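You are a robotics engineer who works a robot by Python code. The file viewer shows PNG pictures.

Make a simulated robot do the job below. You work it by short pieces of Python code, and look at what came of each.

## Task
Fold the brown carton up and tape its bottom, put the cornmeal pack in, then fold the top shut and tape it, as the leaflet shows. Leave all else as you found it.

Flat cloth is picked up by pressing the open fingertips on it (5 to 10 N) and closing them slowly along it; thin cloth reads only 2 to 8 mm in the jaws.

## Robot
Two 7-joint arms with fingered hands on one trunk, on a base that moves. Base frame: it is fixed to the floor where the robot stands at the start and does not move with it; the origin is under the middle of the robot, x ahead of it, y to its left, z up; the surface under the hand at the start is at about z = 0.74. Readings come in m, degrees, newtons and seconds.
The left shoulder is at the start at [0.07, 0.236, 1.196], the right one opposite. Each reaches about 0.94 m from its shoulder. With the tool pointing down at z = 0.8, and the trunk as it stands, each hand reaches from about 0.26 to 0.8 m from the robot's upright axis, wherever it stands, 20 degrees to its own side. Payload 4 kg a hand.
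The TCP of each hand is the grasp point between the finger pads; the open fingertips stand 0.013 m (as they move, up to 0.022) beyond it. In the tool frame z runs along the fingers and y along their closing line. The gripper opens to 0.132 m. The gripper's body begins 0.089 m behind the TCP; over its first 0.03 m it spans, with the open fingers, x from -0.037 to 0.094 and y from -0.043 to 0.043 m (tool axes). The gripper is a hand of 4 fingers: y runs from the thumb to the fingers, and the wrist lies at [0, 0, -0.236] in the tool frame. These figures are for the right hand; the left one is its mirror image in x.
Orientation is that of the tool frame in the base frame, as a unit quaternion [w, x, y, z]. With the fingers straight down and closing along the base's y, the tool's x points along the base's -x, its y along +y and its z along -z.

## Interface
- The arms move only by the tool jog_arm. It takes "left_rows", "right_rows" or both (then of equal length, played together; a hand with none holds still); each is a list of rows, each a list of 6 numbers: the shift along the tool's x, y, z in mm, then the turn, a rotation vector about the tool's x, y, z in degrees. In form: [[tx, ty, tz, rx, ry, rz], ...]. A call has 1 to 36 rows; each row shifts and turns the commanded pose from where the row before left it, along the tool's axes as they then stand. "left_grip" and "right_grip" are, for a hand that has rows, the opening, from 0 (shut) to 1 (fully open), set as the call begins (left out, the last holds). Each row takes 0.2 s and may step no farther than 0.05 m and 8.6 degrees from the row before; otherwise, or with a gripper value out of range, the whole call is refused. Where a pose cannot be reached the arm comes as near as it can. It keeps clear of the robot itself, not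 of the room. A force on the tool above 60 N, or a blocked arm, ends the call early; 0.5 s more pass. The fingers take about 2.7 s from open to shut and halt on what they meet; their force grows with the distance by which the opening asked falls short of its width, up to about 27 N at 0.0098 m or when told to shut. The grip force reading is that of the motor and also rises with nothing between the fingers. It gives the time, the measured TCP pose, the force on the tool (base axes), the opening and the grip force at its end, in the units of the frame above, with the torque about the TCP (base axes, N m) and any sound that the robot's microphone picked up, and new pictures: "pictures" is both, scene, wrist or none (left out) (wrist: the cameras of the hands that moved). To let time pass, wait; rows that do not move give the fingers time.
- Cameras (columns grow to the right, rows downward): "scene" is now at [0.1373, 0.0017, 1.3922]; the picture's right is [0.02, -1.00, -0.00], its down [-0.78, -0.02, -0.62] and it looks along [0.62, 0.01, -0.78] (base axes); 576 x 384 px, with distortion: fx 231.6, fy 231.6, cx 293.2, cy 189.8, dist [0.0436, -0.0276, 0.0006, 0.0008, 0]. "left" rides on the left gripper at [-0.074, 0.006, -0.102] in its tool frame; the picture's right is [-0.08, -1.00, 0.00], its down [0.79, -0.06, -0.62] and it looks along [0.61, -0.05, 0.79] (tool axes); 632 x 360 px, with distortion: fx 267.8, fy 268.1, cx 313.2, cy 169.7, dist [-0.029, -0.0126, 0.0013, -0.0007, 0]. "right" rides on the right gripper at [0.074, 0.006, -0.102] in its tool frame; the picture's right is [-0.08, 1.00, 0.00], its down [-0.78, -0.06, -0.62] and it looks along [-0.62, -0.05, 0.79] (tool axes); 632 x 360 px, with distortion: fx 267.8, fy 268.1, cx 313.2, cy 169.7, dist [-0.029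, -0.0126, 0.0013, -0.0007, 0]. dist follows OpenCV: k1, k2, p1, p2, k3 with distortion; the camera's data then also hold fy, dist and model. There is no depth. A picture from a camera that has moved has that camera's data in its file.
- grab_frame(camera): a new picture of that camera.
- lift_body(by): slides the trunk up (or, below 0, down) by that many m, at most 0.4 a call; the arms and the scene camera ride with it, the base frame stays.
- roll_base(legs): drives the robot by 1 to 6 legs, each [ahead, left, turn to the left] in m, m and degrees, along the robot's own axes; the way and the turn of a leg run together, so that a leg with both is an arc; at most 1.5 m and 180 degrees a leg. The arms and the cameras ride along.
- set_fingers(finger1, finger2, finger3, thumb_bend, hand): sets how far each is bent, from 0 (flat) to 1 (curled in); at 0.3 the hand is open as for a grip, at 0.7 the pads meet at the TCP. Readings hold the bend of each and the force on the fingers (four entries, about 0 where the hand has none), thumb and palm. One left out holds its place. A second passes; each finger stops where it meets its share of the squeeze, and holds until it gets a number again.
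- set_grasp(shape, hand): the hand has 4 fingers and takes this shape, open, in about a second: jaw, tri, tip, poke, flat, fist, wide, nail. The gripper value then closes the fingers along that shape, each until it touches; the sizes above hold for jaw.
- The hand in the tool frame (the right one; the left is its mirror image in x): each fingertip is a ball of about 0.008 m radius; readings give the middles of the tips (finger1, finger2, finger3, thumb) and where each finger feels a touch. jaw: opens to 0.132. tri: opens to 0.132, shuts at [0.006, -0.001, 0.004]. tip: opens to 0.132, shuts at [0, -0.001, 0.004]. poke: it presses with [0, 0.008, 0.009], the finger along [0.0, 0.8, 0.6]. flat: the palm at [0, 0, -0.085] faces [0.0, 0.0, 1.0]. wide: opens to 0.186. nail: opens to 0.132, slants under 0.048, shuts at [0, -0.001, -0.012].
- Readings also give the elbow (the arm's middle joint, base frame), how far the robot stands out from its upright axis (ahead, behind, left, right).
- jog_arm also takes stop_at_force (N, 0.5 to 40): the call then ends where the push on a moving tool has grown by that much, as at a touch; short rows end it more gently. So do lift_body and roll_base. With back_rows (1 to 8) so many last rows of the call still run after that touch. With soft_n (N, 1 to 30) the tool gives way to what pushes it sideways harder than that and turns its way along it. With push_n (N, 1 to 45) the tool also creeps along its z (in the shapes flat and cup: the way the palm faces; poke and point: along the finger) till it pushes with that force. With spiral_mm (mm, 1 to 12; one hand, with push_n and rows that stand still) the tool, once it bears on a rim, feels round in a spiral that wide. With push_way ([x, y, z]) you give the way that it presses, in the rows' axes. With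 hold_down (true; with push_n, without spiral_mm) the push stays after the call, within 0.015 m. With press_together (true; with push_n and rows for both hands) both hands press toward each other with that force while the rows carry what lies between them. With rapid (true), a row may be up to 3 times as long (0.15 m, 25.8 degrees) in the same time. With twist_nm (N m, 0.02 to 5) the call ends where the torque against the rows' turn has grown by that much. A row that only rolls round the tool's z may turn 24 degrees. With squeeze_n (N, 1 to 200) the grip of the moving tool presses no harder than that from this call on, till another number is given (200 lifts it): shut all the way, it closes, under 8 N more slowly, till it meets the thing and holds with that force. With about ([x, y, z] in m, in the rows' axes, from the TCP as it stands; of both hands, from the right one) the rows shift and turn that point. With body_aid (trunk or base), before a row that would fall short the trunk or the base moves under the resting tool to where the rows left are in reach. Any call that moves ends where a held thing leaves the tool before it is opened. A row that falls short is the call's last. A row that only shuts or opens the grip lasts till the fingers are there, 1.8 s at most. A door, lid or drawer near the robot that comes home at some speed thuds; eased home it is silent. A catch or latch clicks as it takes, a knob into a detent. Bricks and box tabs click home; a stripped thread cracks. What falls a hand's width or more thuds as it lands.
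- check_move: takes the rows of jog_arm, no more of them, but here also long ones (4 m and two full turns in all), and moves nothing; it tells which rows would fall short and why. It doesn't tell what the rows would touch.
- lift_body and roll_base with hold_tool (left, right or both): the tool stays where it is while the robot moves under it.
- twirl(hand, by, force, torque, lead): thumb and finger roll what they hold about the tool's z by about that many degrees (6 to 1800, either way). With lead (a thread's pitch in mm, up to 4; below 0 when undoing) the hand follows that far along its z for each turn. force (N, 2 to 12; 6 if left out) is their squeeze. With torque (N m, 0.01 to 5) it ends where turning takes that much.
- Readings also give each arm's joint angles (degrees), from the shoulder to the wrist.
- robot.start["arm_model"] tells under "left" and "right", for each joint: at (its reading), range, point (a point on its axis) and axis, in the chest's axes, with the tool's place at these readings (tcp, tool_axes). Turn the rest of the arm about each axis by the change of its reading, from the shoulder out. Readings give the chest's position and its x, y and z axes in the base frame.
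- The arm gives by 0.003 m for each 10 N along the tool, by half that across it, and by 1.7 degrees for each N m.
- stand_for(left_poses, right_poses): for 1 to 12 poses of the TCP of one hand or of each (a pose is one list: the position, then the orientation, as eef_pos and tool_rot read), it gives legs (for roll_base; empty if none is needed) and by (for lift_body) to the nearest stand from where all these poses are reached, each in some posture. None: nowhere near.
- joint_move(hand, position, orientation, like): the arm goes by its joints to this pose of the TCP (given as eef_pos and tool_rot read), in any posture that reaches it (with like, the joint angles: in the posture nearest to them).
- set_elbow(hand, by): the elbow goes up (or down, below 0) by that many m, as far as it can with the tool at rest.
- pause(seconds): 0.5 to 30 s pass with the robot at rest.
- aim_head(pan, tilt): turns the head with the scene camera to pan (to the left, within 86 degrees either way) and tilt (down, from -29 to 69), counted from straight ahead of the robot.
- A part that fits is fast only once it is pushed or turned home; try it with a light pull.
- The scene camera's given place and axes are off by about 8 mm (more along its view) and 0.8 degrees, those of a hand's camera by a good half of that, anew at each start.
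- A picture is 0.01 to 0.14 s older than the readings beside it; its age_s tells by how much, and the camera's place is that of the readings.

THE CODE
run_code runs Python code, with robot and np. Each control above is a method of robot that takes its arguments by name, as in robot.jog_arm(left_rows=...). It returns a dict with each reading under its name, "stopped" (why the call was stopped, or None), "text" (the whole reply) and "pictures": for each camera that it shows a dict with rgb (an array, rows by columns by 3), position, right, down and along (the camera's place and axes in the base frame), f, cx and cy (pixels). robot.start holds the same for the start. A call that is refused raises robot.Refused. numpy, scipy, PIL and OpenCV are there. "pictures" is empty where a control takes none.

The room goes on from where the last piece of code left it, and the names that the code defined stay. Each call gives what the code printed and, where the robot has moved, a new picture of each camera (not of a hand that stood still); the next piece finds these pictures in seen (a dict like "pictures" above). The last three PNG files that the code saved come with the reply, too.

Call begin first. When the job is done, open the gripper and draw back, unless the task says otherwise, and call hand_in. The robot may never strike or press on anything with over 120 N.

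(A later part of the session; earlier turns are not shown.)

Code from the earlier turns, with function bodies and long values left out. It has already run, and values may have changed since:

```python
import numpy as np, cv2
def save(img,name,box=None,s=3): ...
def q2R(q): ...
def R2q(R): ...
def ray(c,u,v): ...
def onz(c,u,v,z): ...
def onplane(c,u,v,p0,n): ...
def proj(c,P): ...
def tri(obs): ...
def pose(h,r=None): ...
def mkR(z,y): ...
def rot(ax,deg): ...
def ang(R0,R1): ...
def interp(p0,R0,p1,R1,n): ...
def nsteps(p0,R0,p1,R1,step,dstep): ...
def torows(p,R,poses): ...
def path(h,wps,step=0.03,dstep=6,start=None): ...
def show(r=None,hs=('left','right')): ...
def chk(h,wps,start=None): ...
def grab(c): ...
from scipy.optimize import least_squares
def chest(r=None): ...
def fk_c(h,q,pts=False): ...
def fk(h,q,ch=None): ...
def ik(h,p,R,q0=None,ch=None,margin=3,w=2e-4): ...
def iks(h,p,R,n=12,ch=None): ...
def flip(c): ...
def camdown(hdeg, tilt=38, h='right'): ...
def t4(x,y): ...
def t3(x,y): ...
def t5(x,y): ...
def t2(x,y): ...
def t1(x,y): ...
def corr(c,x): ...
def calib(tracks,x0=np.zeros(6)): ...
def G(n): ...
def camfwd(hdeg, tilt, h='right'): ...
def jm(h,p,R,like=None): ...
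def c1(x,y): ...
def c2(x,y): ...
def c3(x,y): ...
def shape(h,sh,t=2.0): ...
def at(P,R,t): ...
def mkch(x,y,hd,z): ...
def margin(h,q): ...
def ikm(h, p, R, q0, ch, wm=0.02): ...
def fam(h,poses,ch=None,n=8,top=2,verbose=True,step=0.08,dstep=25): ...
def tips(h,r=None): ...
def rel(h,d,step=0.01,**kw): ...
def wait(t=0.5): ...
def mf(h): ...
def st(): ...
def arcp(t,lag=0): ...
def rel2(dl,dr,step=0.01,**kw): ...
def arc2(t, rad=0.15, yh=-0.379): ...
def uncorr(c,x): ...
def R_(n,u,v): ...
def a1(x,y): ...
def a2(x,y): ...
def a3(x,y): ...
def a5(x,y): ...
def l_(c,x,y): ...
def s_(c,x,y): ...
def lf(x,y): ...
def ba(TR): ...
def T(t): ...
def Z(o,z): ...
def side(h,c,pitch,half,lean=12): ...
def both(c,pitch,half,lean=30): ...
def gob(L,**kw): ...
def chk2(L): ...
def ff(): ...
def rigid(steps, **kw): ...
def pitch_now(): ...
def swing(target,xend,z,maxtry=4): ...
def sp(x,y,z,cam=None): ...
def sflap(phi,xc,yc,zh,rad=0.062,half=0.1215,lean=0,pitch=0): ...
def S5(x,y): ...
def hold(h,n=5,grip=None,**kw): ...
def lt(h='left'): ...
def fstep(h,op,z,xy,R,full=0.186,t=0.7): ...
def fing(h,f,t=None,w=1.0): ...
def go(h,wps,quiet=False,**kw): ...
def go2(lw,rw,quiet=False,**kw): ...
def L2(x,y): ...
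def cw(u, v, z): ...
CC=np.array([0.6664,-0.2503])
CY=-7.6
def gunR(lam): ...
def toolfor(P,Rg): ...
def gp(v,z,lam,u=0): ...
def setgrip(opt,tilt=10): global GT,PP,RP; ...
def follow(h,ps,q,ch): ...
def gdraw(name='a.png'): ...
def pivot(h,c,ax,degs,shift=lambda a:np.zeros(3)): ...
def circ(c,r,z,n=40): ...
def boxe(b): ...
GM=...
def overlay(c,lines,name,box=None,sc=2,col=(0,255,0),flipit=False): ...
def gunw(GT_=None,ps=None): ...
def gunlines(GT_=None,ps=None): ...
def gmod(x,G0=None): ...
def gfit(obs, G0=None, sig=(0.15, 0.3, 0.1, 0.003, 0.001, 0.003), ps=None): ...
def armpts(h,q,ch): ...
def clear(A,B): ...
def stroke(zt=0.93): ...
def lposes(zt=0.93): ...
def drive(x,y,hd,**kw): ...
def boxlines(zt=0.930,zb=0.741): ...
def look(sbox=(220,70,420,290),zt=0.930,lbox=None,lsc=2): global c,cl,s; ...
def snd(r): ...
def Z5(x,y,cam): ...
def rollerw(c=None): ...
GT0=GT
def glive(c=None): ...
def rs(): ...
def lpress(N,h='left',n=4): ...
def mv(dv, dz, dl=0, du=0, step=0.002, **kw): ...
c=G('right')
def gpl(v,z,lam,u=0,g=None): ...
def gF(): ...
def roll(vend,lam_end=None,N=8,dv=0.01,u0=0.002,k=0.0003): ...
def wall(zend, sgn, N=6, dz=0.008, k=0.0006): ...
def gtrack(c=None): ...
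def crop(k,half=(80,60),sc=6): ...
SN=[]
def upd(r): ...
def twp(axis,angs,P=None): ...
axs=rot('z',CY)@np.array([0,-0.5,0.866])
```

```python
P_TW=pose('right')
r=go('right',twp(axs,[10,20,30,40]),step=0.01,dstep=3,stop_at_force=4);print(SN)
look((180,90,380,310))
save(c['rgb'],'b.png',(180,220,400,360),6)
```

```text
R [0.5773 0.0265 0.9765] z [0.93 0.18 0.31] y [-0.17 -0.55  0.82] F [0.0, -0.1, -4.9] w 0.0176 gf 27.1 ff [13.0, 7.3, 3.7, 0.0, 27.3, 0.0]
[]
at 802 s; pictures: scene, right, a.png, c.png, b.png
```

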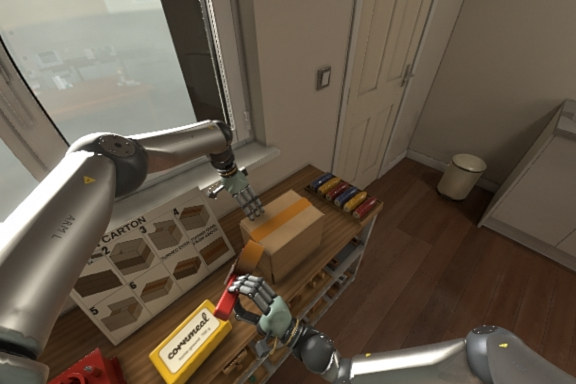

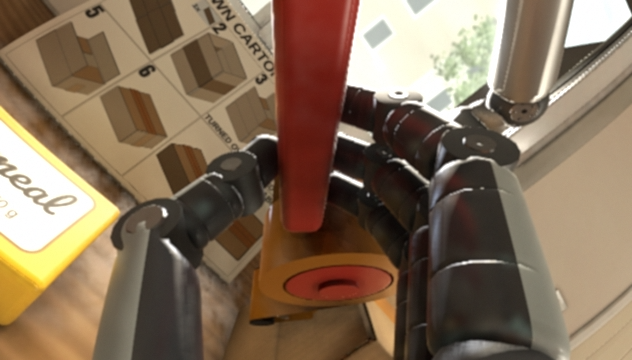

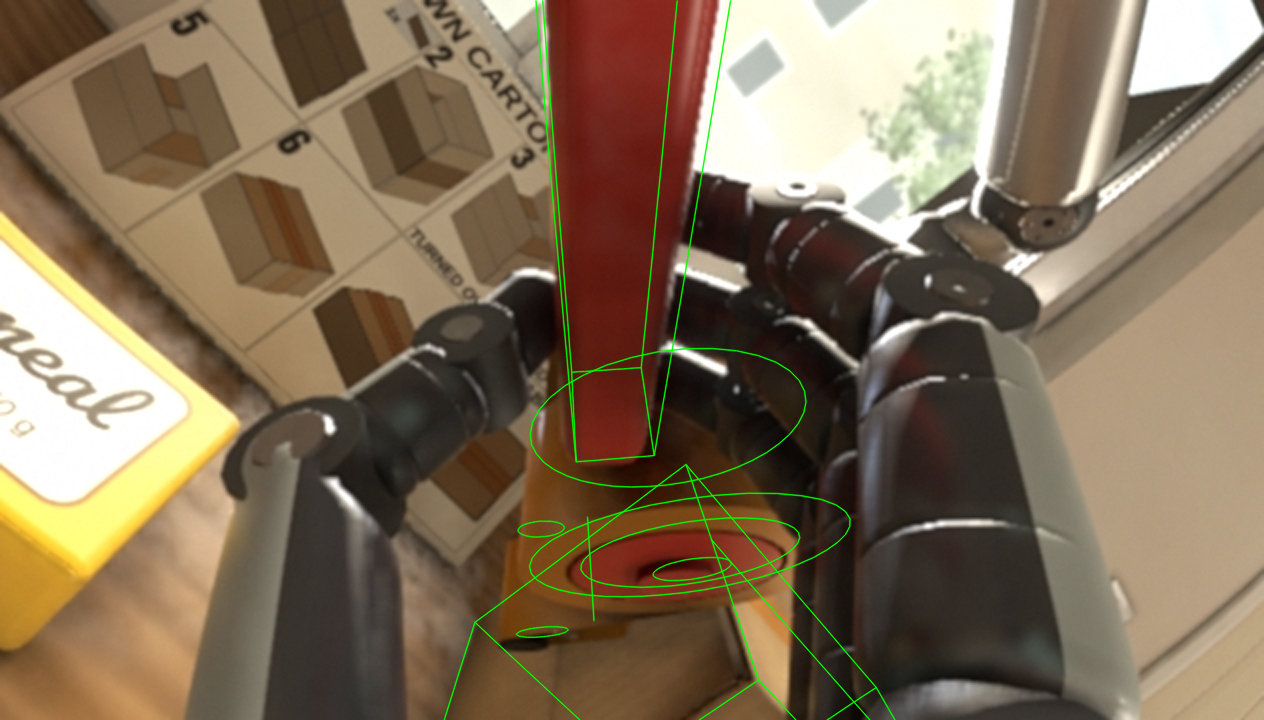

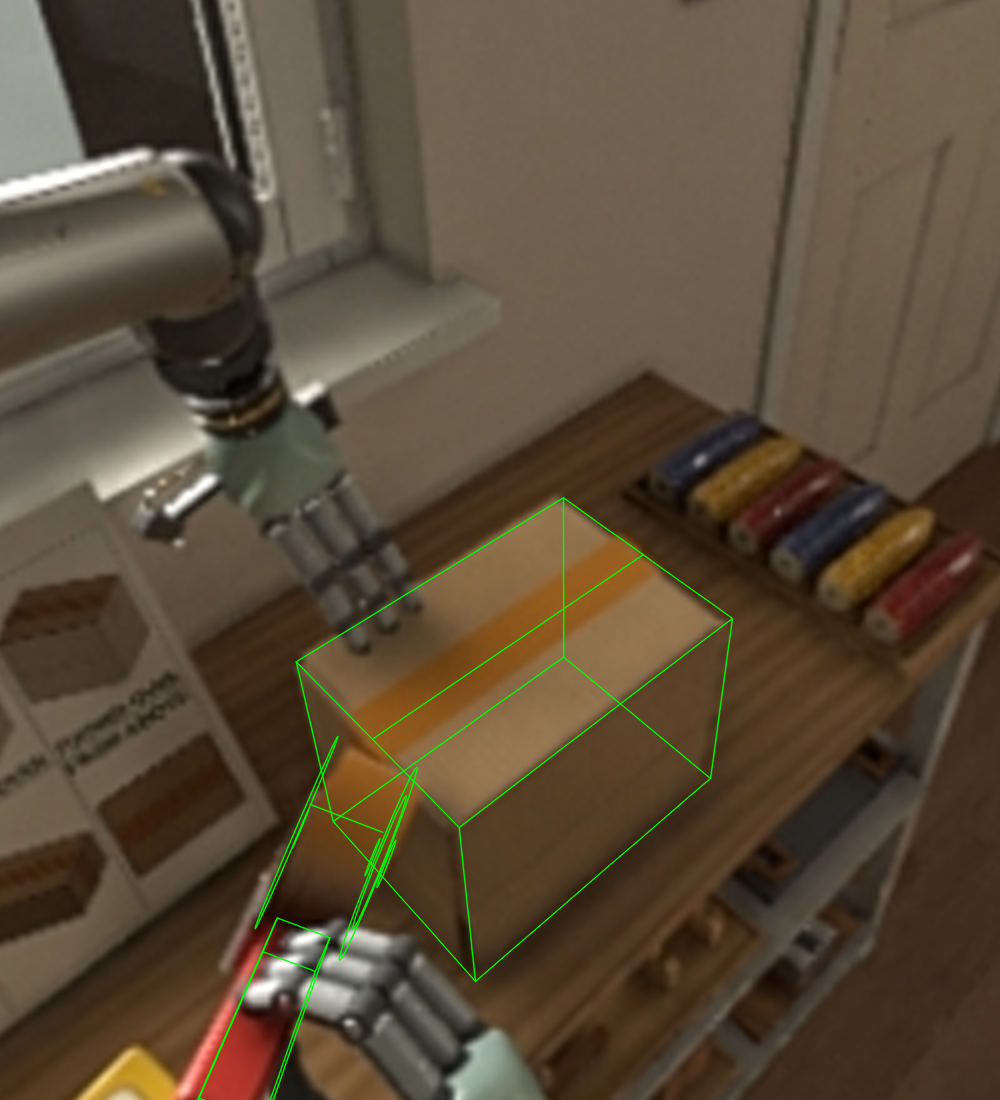

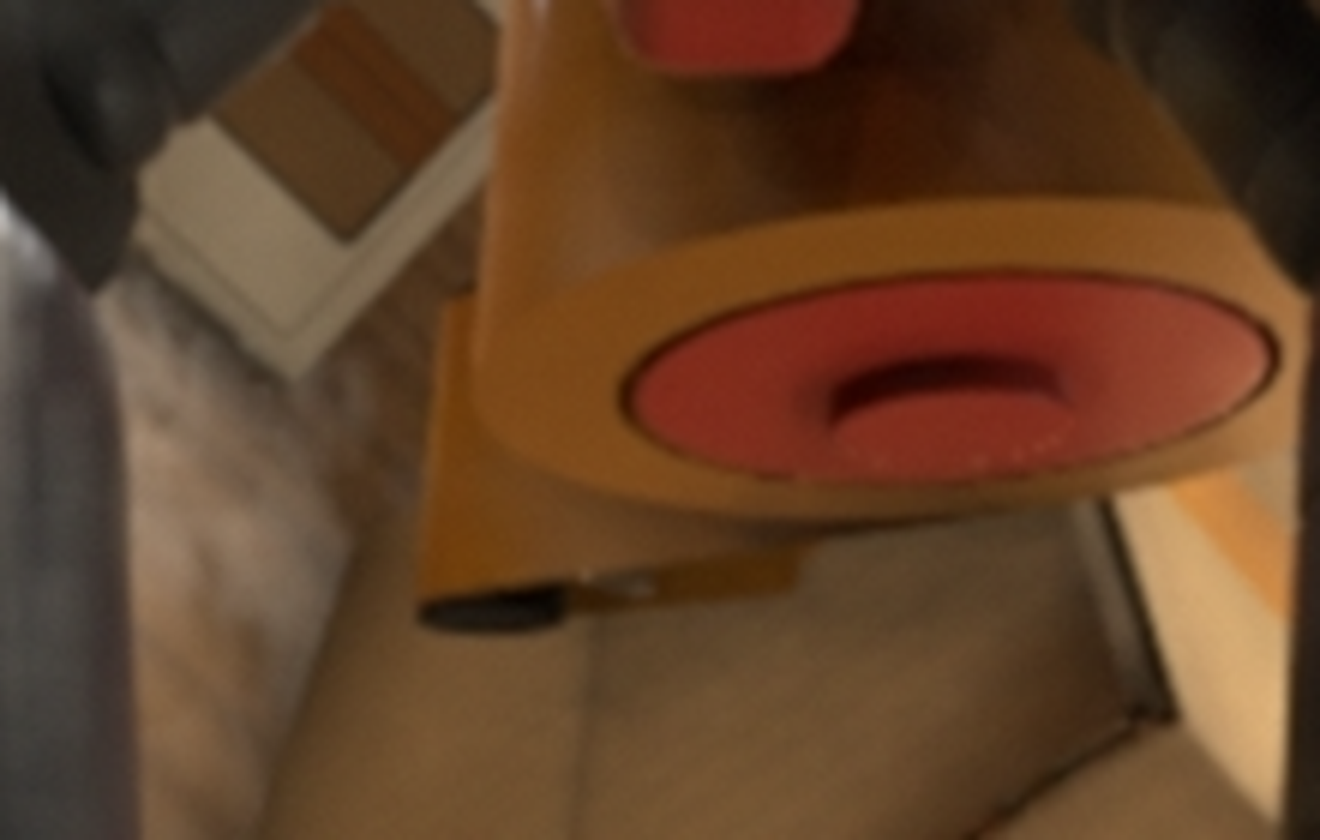

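```python
r=go('right',twp(axs,[-10,-20,-30])+[P_TW],step=0.01,dstep=3,stop_at_force=4);d=rs()
mv(0.0,0.02,dl=10,step=0.004);d=rs()
mv(0.150-d[1],0.920-d[2],du=-0.003,step=0.004);d=rs();print(SN)
GT=glive()[0]
look((180,90,380,310))
save(c['rgb'],'b.png',(180,220,400,360),6)
```

```text
R [0.7089 0.0478 1.0005] z [ 0.92 -0.39 -0.01] y [-0.19 -0.48  0.86] F [1.4, -0.6, -3.4] w 0.0176 gf 26.8 ff [13.4, 6.9, 3.3, 0.0, 26.9, 0.0]
cmd [0.157 0.849] roller [-0.0029  0.1592  0.8471] lam 52 (al -3.5 be 5.4) F [ 0.1  0.2 -0.1] T [ 0.33 -0.04  0.  ] ff [13.5, 6.8, 3.4] | FL [-0.7 -0.1 13.5]
cmd [0.157 0.867] roller [-0.0022  0.1592  0.8649] lam 61 (al -3.5 be 5.4) F [0.2 0.1 0. ] T [0.38 0.   0.01] ff [13.5, 7.1, 3.2] | FL [-0.6 -0.3 13.8]
cmd [0.15  0.922] roller [-0.0061  0.1528  0.9187] lam 61 (al -3.4 be 5.8) F [ 0.1 -0.2 -0.3] T [ 0.36 -0.01 -0.01] ff [13.5, 7.0, 3.3] | FL [-0.8 -0.4 13.5]
[]
at 816 s; pictures: scene, right, a.png, c.png, b.png
```

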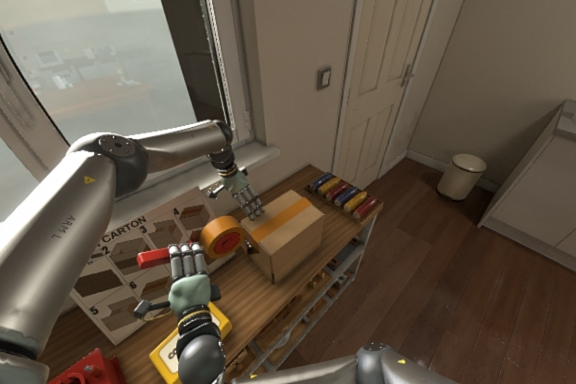

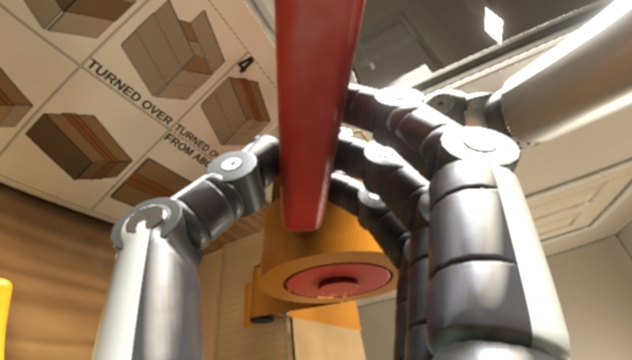

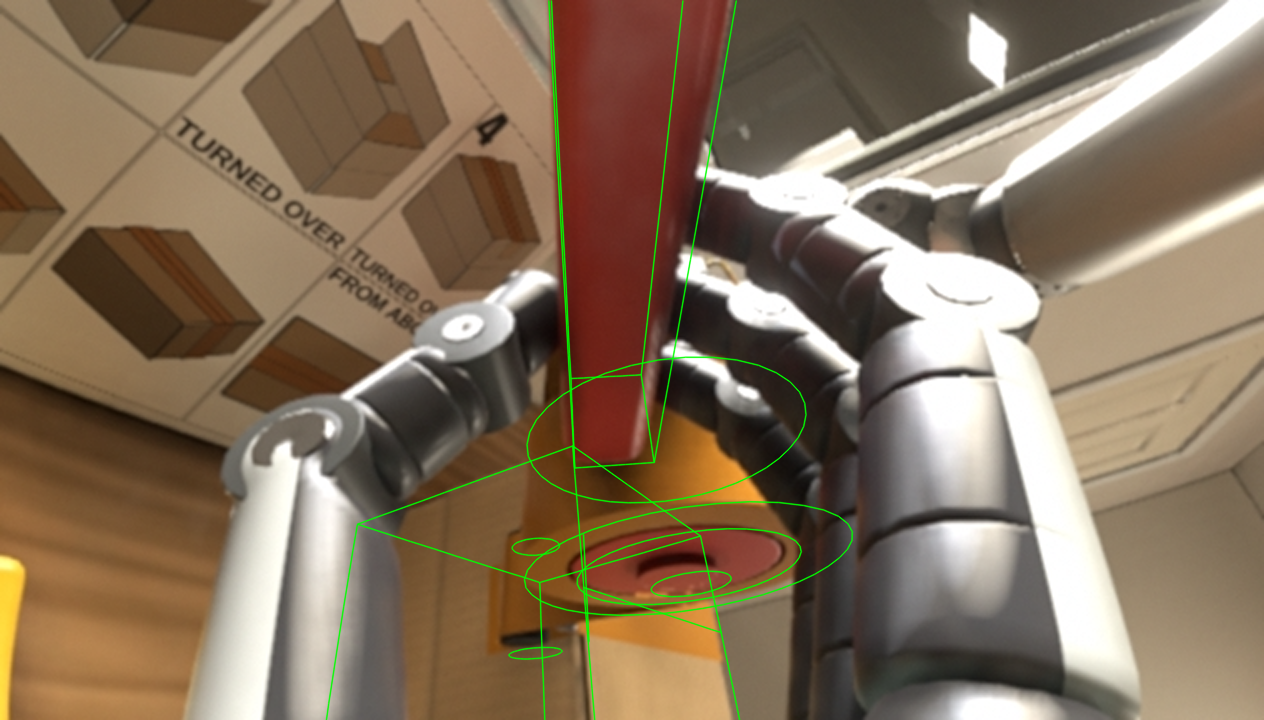

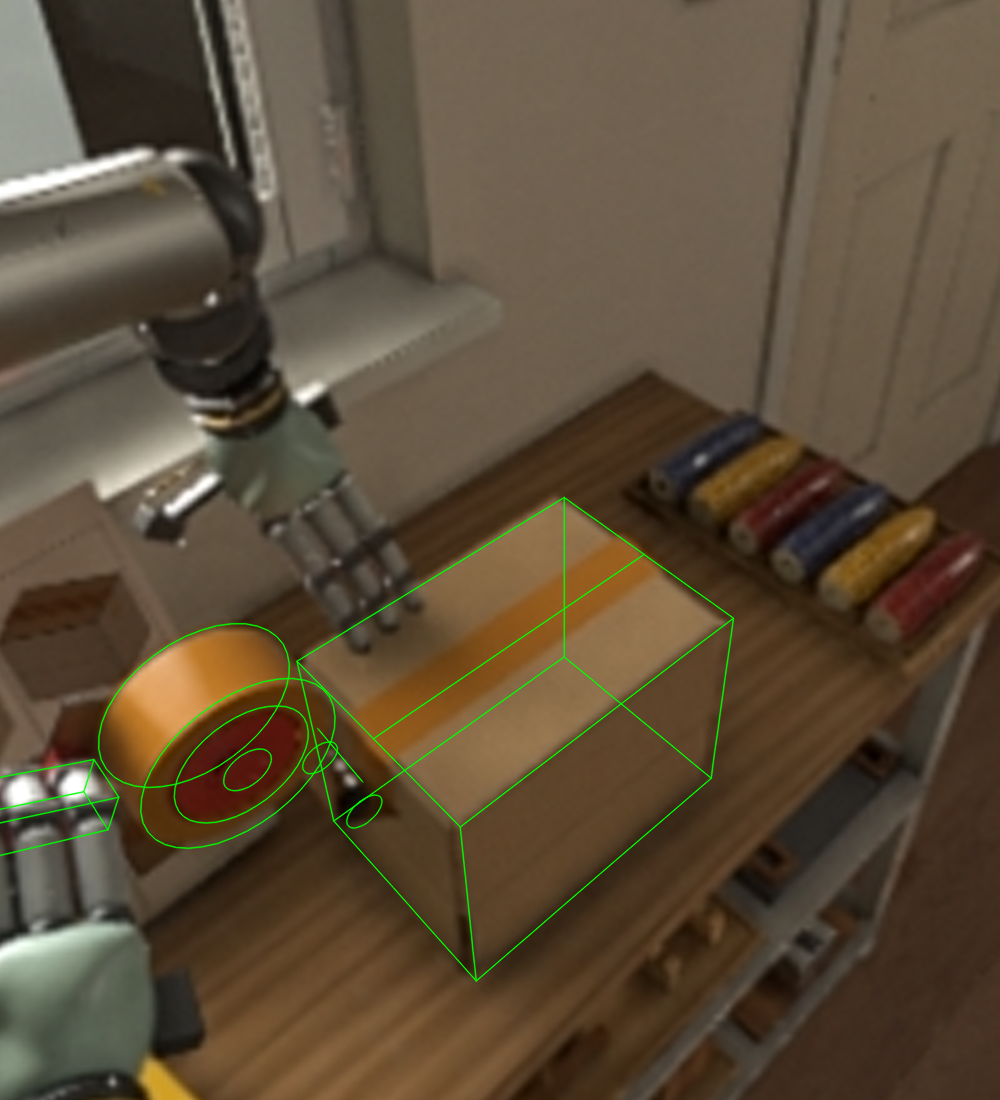

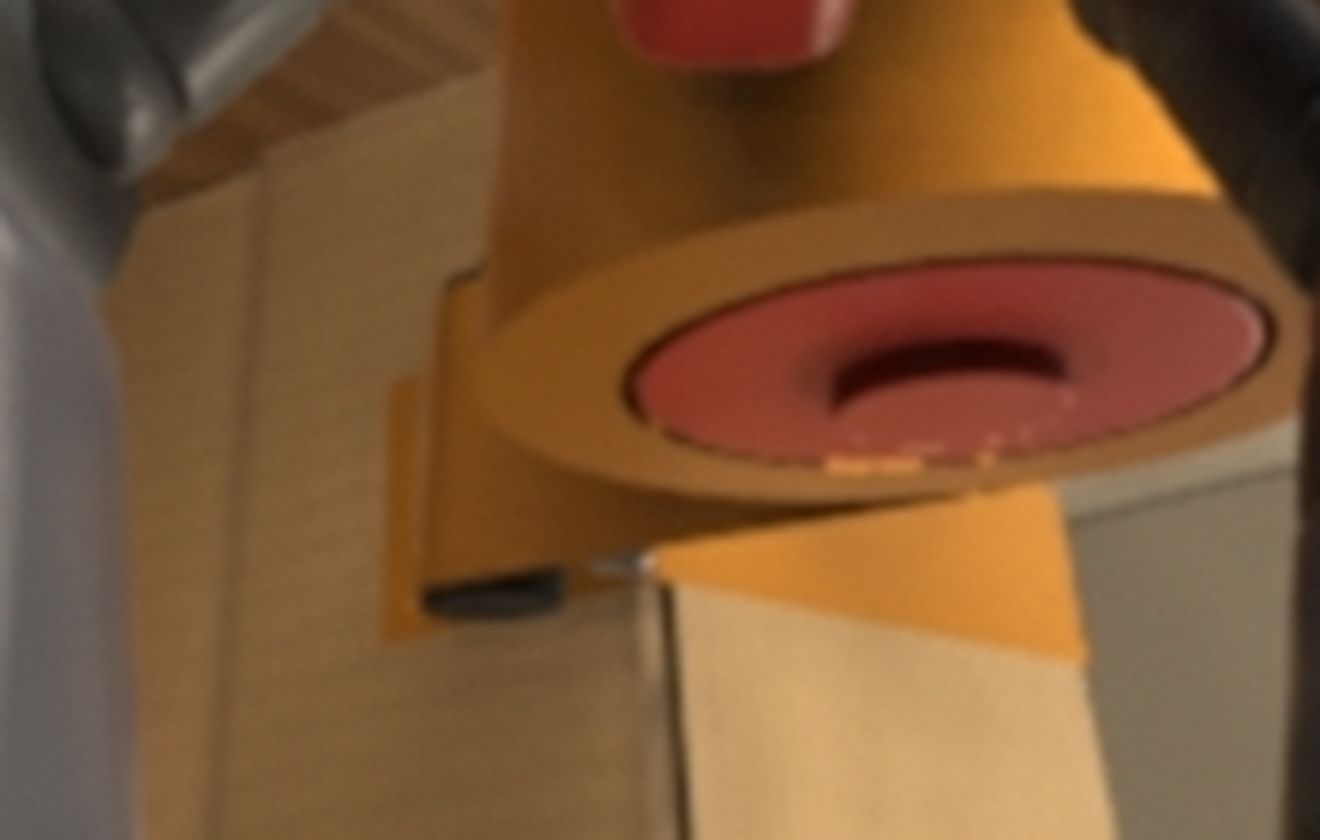

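```python
nrm=rot('z',CY)@np.array([0,1.,0])
def cf(P): return rot('z',-CY)@(np.array(P)-np.r_[CC,0])
for nm,(x,y) in dict(tail_far=(392,378),tail_near=(386,642),anch=(417,500),hinge=(236,500),hinge2=(262,160),top=(655,590),flap=(675,600)).items():
    print(nm,cf(onplane(c,180+x/6,220+y/6,cw(0,0.1225,0.9),nrm)).round(4))
save(c['rgb'],'a.png',(230,260,310,340),14)
```

```text
tail_far [0.026  0.1225 0.867 ]
tail_near [-0.0221  0.1225  0.8665]
anch [0.0014 0.1225 0.8735]
hinge [0.0108 0.1225 0.8276]
hinge2 [0.0847 0.1225 0.8283]
top [-0.0242  0.1225  0.9248]
flap [-0.0265  0.1225  0.9287]
at 816 s; pictures: a.png
```

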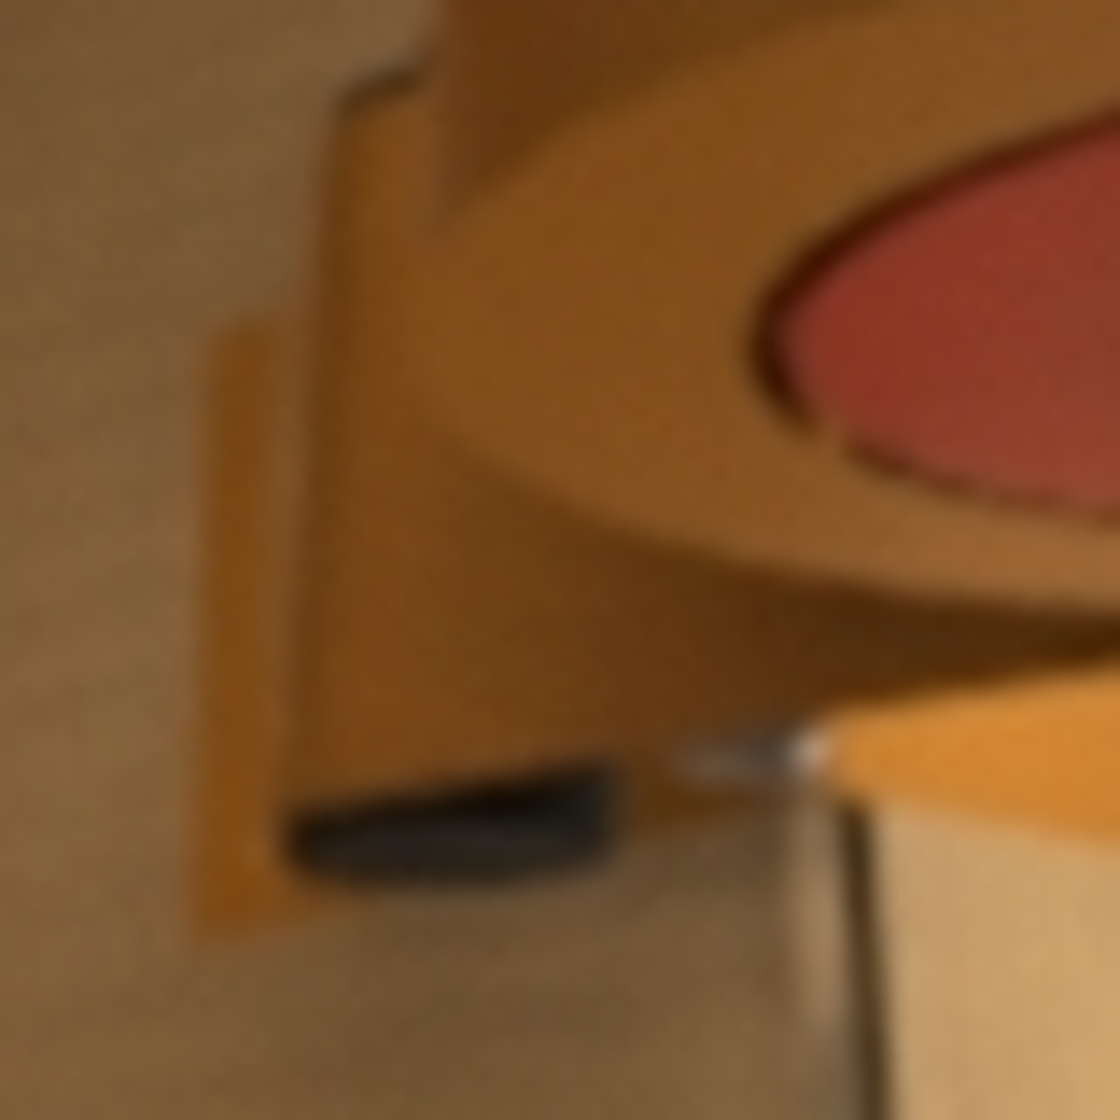

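```python
print([ (L.shape,L.mean(0).round(4)) for L in GM])
glive_hub=globals().get('glive_hub',glive)
def rend(c,g):
    P,Rg=gunw(g);e=[P+Rg@np.array([0,0,s*0.026]) for s in (1,-1)];k=int(np.argmin([np.linalg.norm(x-c['position']) for x in e]));return e[k],(1,-1)[k]
def glive(c=None,dbg=False):
    c=c or G('right');g,al,be=glive_hub(c);e,sg=rend(c,g);u,v=proj(c,e)[0];u-=4;v-=5
    im=c['rgb'].astype(float);x0,y0=int(u-24),int(v-12);sub=im[y0:y0+25,x0:x0+49]
    m=(sub[...,0]<1.35*sub[...,2]+4)&(sub.max(2)<75)
    n,lab,stt,cen=cv2.connectedComponentsWithStats(m.astype(np.uint8))
    if n<2 or stt[1:,4].max()<40:
        if dbg: print('no roller')
        return g,al,be
    k=1+np.argmax(stt[1:,4]);x,y,w,h,a=stt[k];uu=x0+x-0.5+11.3;vv=y0+y+h-0.5-3.0
    def f(z):
        P,Rg=gunw(gmod(np.r_[np.radians([0,z[0],z[1]]),0,0,0],GT0));return proj(c,P+Rg@np.array([0,0,sg*0.026]))[0]-[uu,vv]
    z=least_squares(f,[al,be]).x
    if dbg: print('blob',x+x0,y+y0,w,h,a,'->',uu,vv,'hub',round(al,1),round(be,1),'roller',z.round(1))
    if abs(z[0]-al)>5 or abs(z[1]-be)>5: return g,al,be
    return gmod(np.r_[np.radians([0,z[0],z[1]]),0,0,0],GT0),z[0],z[1]
GT=glive(dbg=True)[0];rs()
look((180,90,380,310))
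```

```text
[((40, 3), array([ 0.1054,  0.0603, -0.0255])), ((40, 3), array([ 0.1049,  0.0603, -0.026 ])), ((40, 3), array([ 0.1043,  0.0603, -0.03  ])), ((40, 3), array([0.1054, 0.0603, 0.0235])), ((40, 3), array([ 0.0003, -0.    , -0.0265])), ((40, 3), array([ 0.0003, -0.    ,  0.0245])), ((2, 3), array([ 0.0115,  0.0256, -0.0005])), ((12, 3), array([ 0.163 ,  0.0236, -0.    ])), ((12, 3), array([ 0.163 ,  0.0341, -0.0145])), ((12, 3), array([ 0.2275,  0.0236, -0.0145])), ((12, 3), array([0.163 , 0.0341, 0.0145])), ((12, 3), array([0.2275, 0.0236, 0.0145])), ((12, 3), array([ 0.163 ,  0.0446, -0.    ])), ((12, 3), array([ 0.2275,  0.0446, -0.0145])), ((12, 3), array([0.2275, 0.0446, 0.0145])), ((12, 3), array([ 0.292 ,  0.0236, -0.    ])), ((12, 3), array([ 0.292 ,  0.0341, -0.0145])), ((12, 3), array([0.292 , 0.0341, 0.0145])), ((12, 3), array([ 0.292 ,  0.0446, -0.    ]))]
no roller
cmd [0.153 0.919] roller [-0.0061  0.1528  0.9186] lam 61 (al -3.4 be 5.8) F [-0.3  0.2 -0.3] T [ 0.37 -0.01  0.  ] ff [13.5, 7.2, 3.3] | FL [-0.4 -0.2 13.7]
at 816 s; pictures: scene, a.png, b.png, c.png
```

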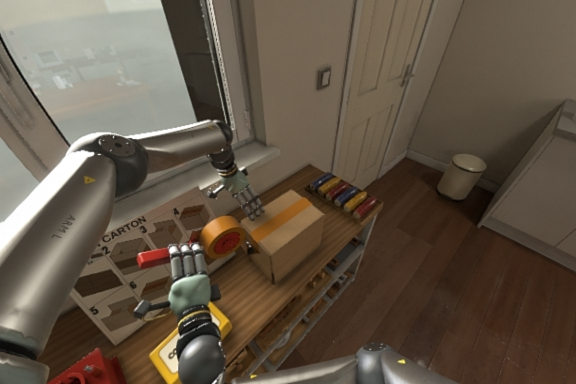

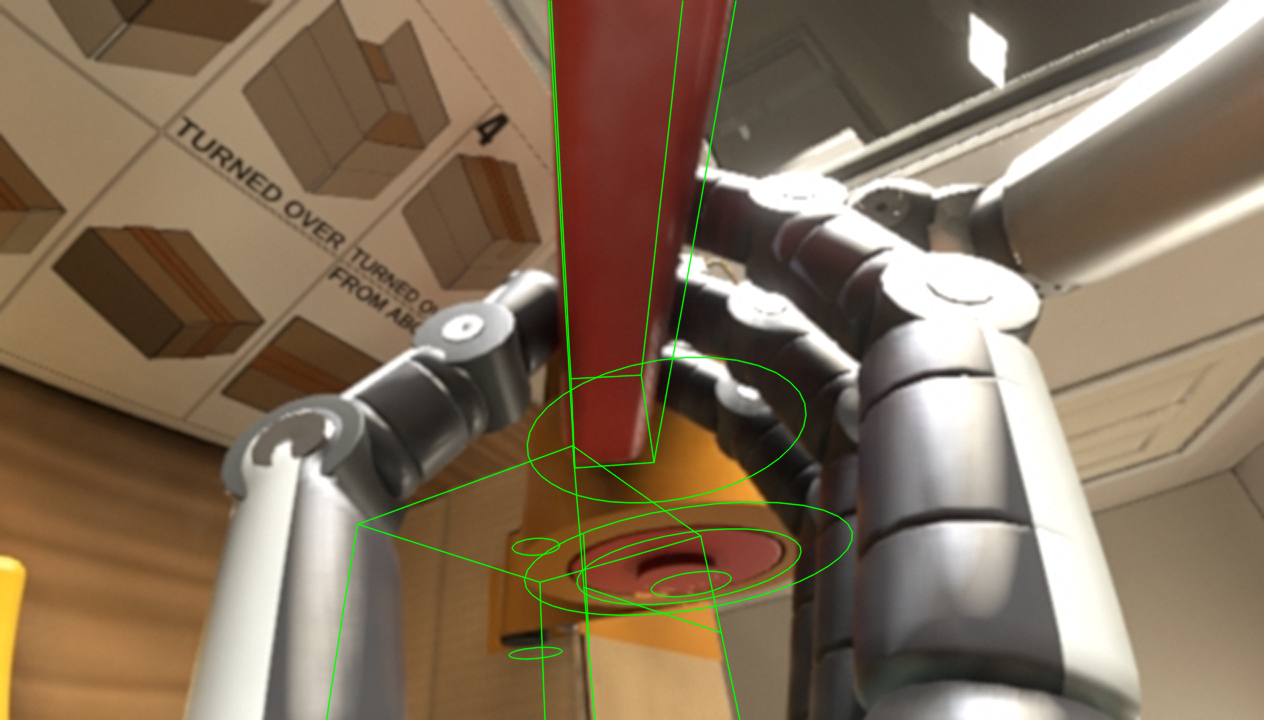

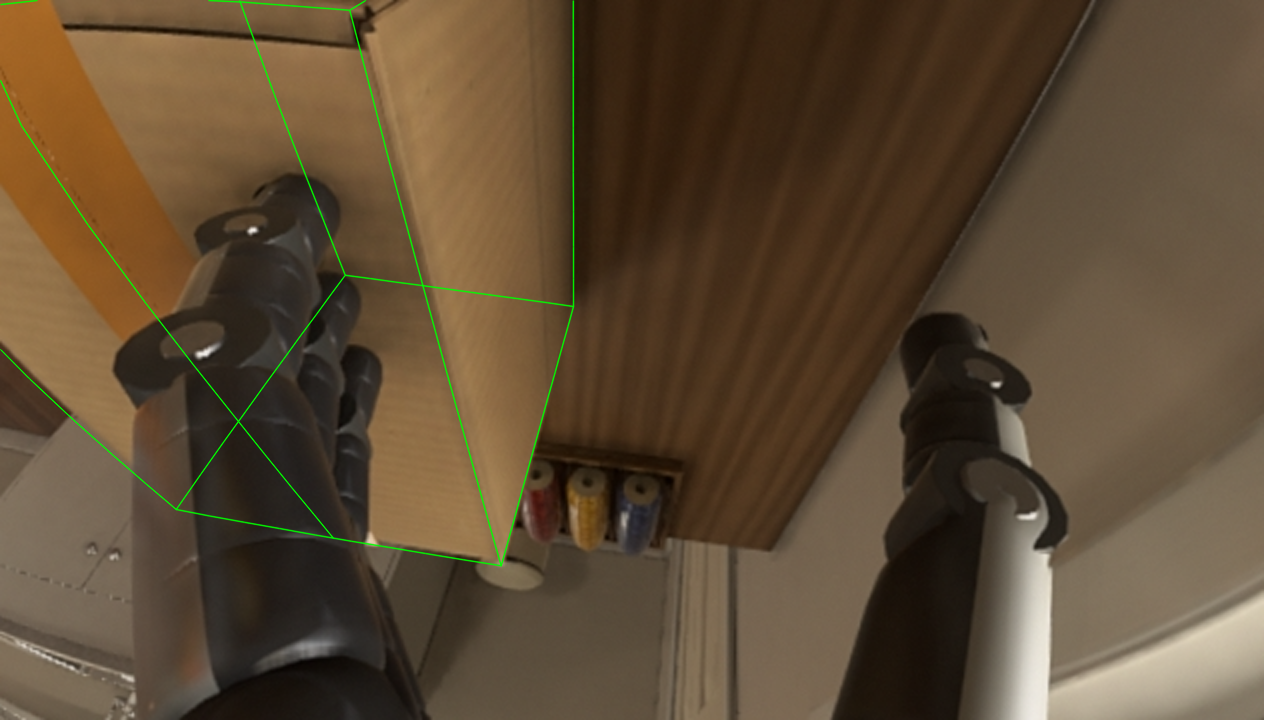

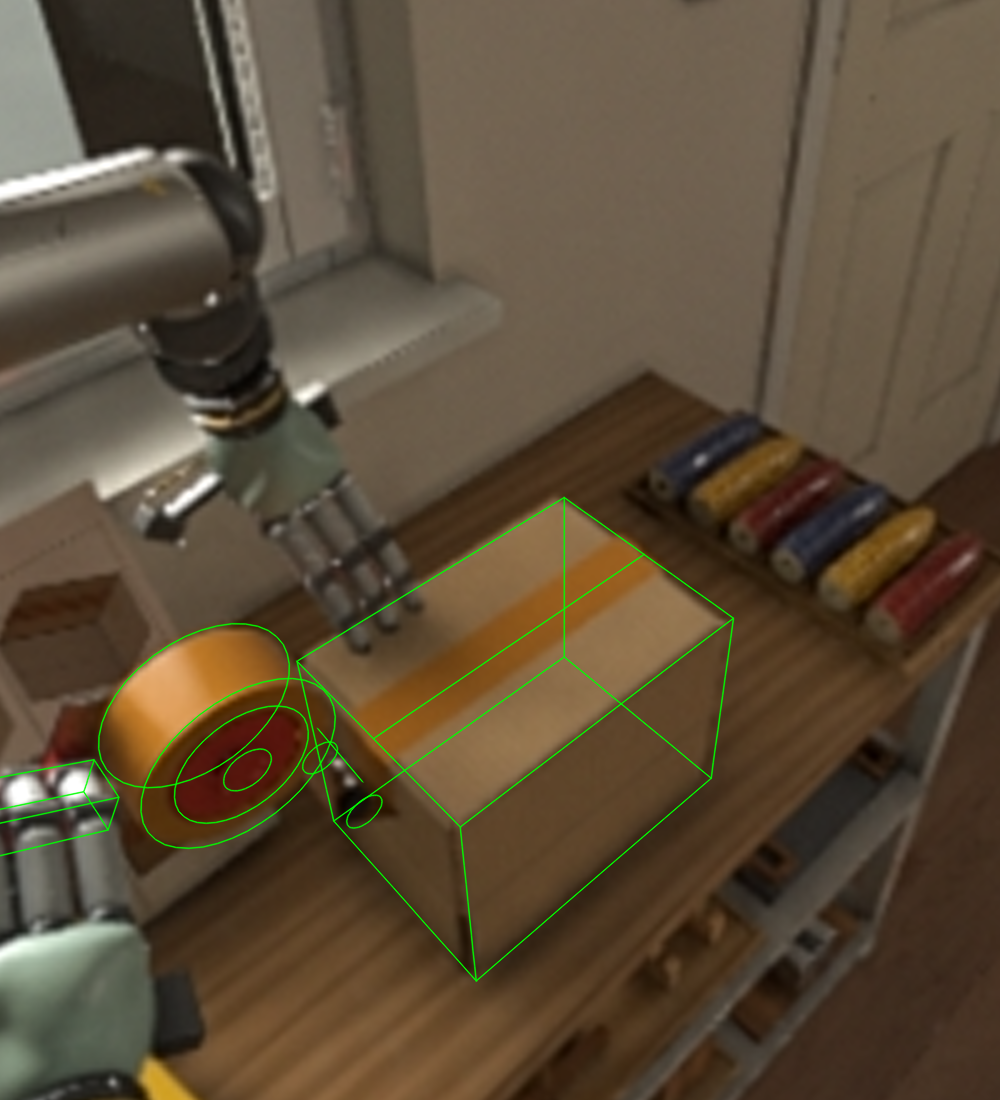

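```python
def glive(c=None,dbg=False):
    c=c or G('right');g,al,be=glive_hub(c);e,sg=rend(c,g);u,v=proj(c,e)[0];u-=4;v-=5
    im=cv2.GaussianBlur(c['rgb'].astype(float),(3,3),0.6);x0,y0=int(u-24),int(v-12);sub=im[y0:y0+25,x0:x0+49]
    m=((sub[...,0]-sub[...,2])<0.42*np.median(sub[...,0]-sub[...,2]))&(sub[...,0]<0.62*np.median(sub[...,0]))
    n,lab,stt,cen=cv2.connectedComponentsWithStats(m.astype(np.uint8))
    if n<2 or stt[1:,4].max()<40:
        if dbg: print('no roller')
        return g,al,be
    k=1+np.argmax(stt[1:,4]);x,y,w,h,a=stt[k];uu=x0+x-0.5+11.3;vv=y0+y+h-0.5-3.0
    def f(z):
        P,Rg=gunw(gmod(np.r_[np.radians([0,z[0],z[1]]),0,0,0],GT0));return proj(c,P+Rg@np.array([0,0,sg*0.026]))[0]-[uu,vv]
    z=least_squares(f,[al,be]).x
    if dbg: print('blob',x+x0,y+y0,w,h,a,'->',uu,vv,'hub',round(al,1),round(be,1),'roller',z.round(1))
    if abs(z[0]-al)>5 or abs(z[1]-be)>5 or w>27 or h>12: return g,al,be
    return gmod(np.r_[np.radians([0,z[0],z[1]]),0,0,0],GT0),z[0],z[1]
GT=glive(dbg=True)[0];d=rs()
mv(0.025,-0.02,step=0.004);rs()
GT=glive(dbg=True)[0]
look((180,90,380,310))
save(c['rgb'],'b.png',(180,220,400,360),6)
```

```text
blob 253 316 20 7 98 -> 263.8 319.5 hub -3.4 5.8 roller [-2.   6.9]
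cmd [0.155 0.916] roller [-0.0003  0.1547  0.9161] lam 60 (al -2.0 be 6.9) F [-0.2  0.1 -0. ] T [ 0.38  0.   -0.02] ff [13.5, 7.1, 3.3] | FL [-0.5 -0.2 13.5]
cmd [0.164 0.908] roller [0.0012 0.1644 0.9069] lam 60 (al -1.8 be 7.2) F [ 0.2 -0.2  0.4] T [ 0.32 -0.01 -0.03] ff [13.7, 5.8, 3.5] | FL [-0.2 -0.2 13.8]
blob 251 316 22 7 101 -> 261.8 319.5 hub -3.5 5.4 roller [-1.8  7.2]
at 819 s; pictures: scene, right, a.png, c.png, b.png
```

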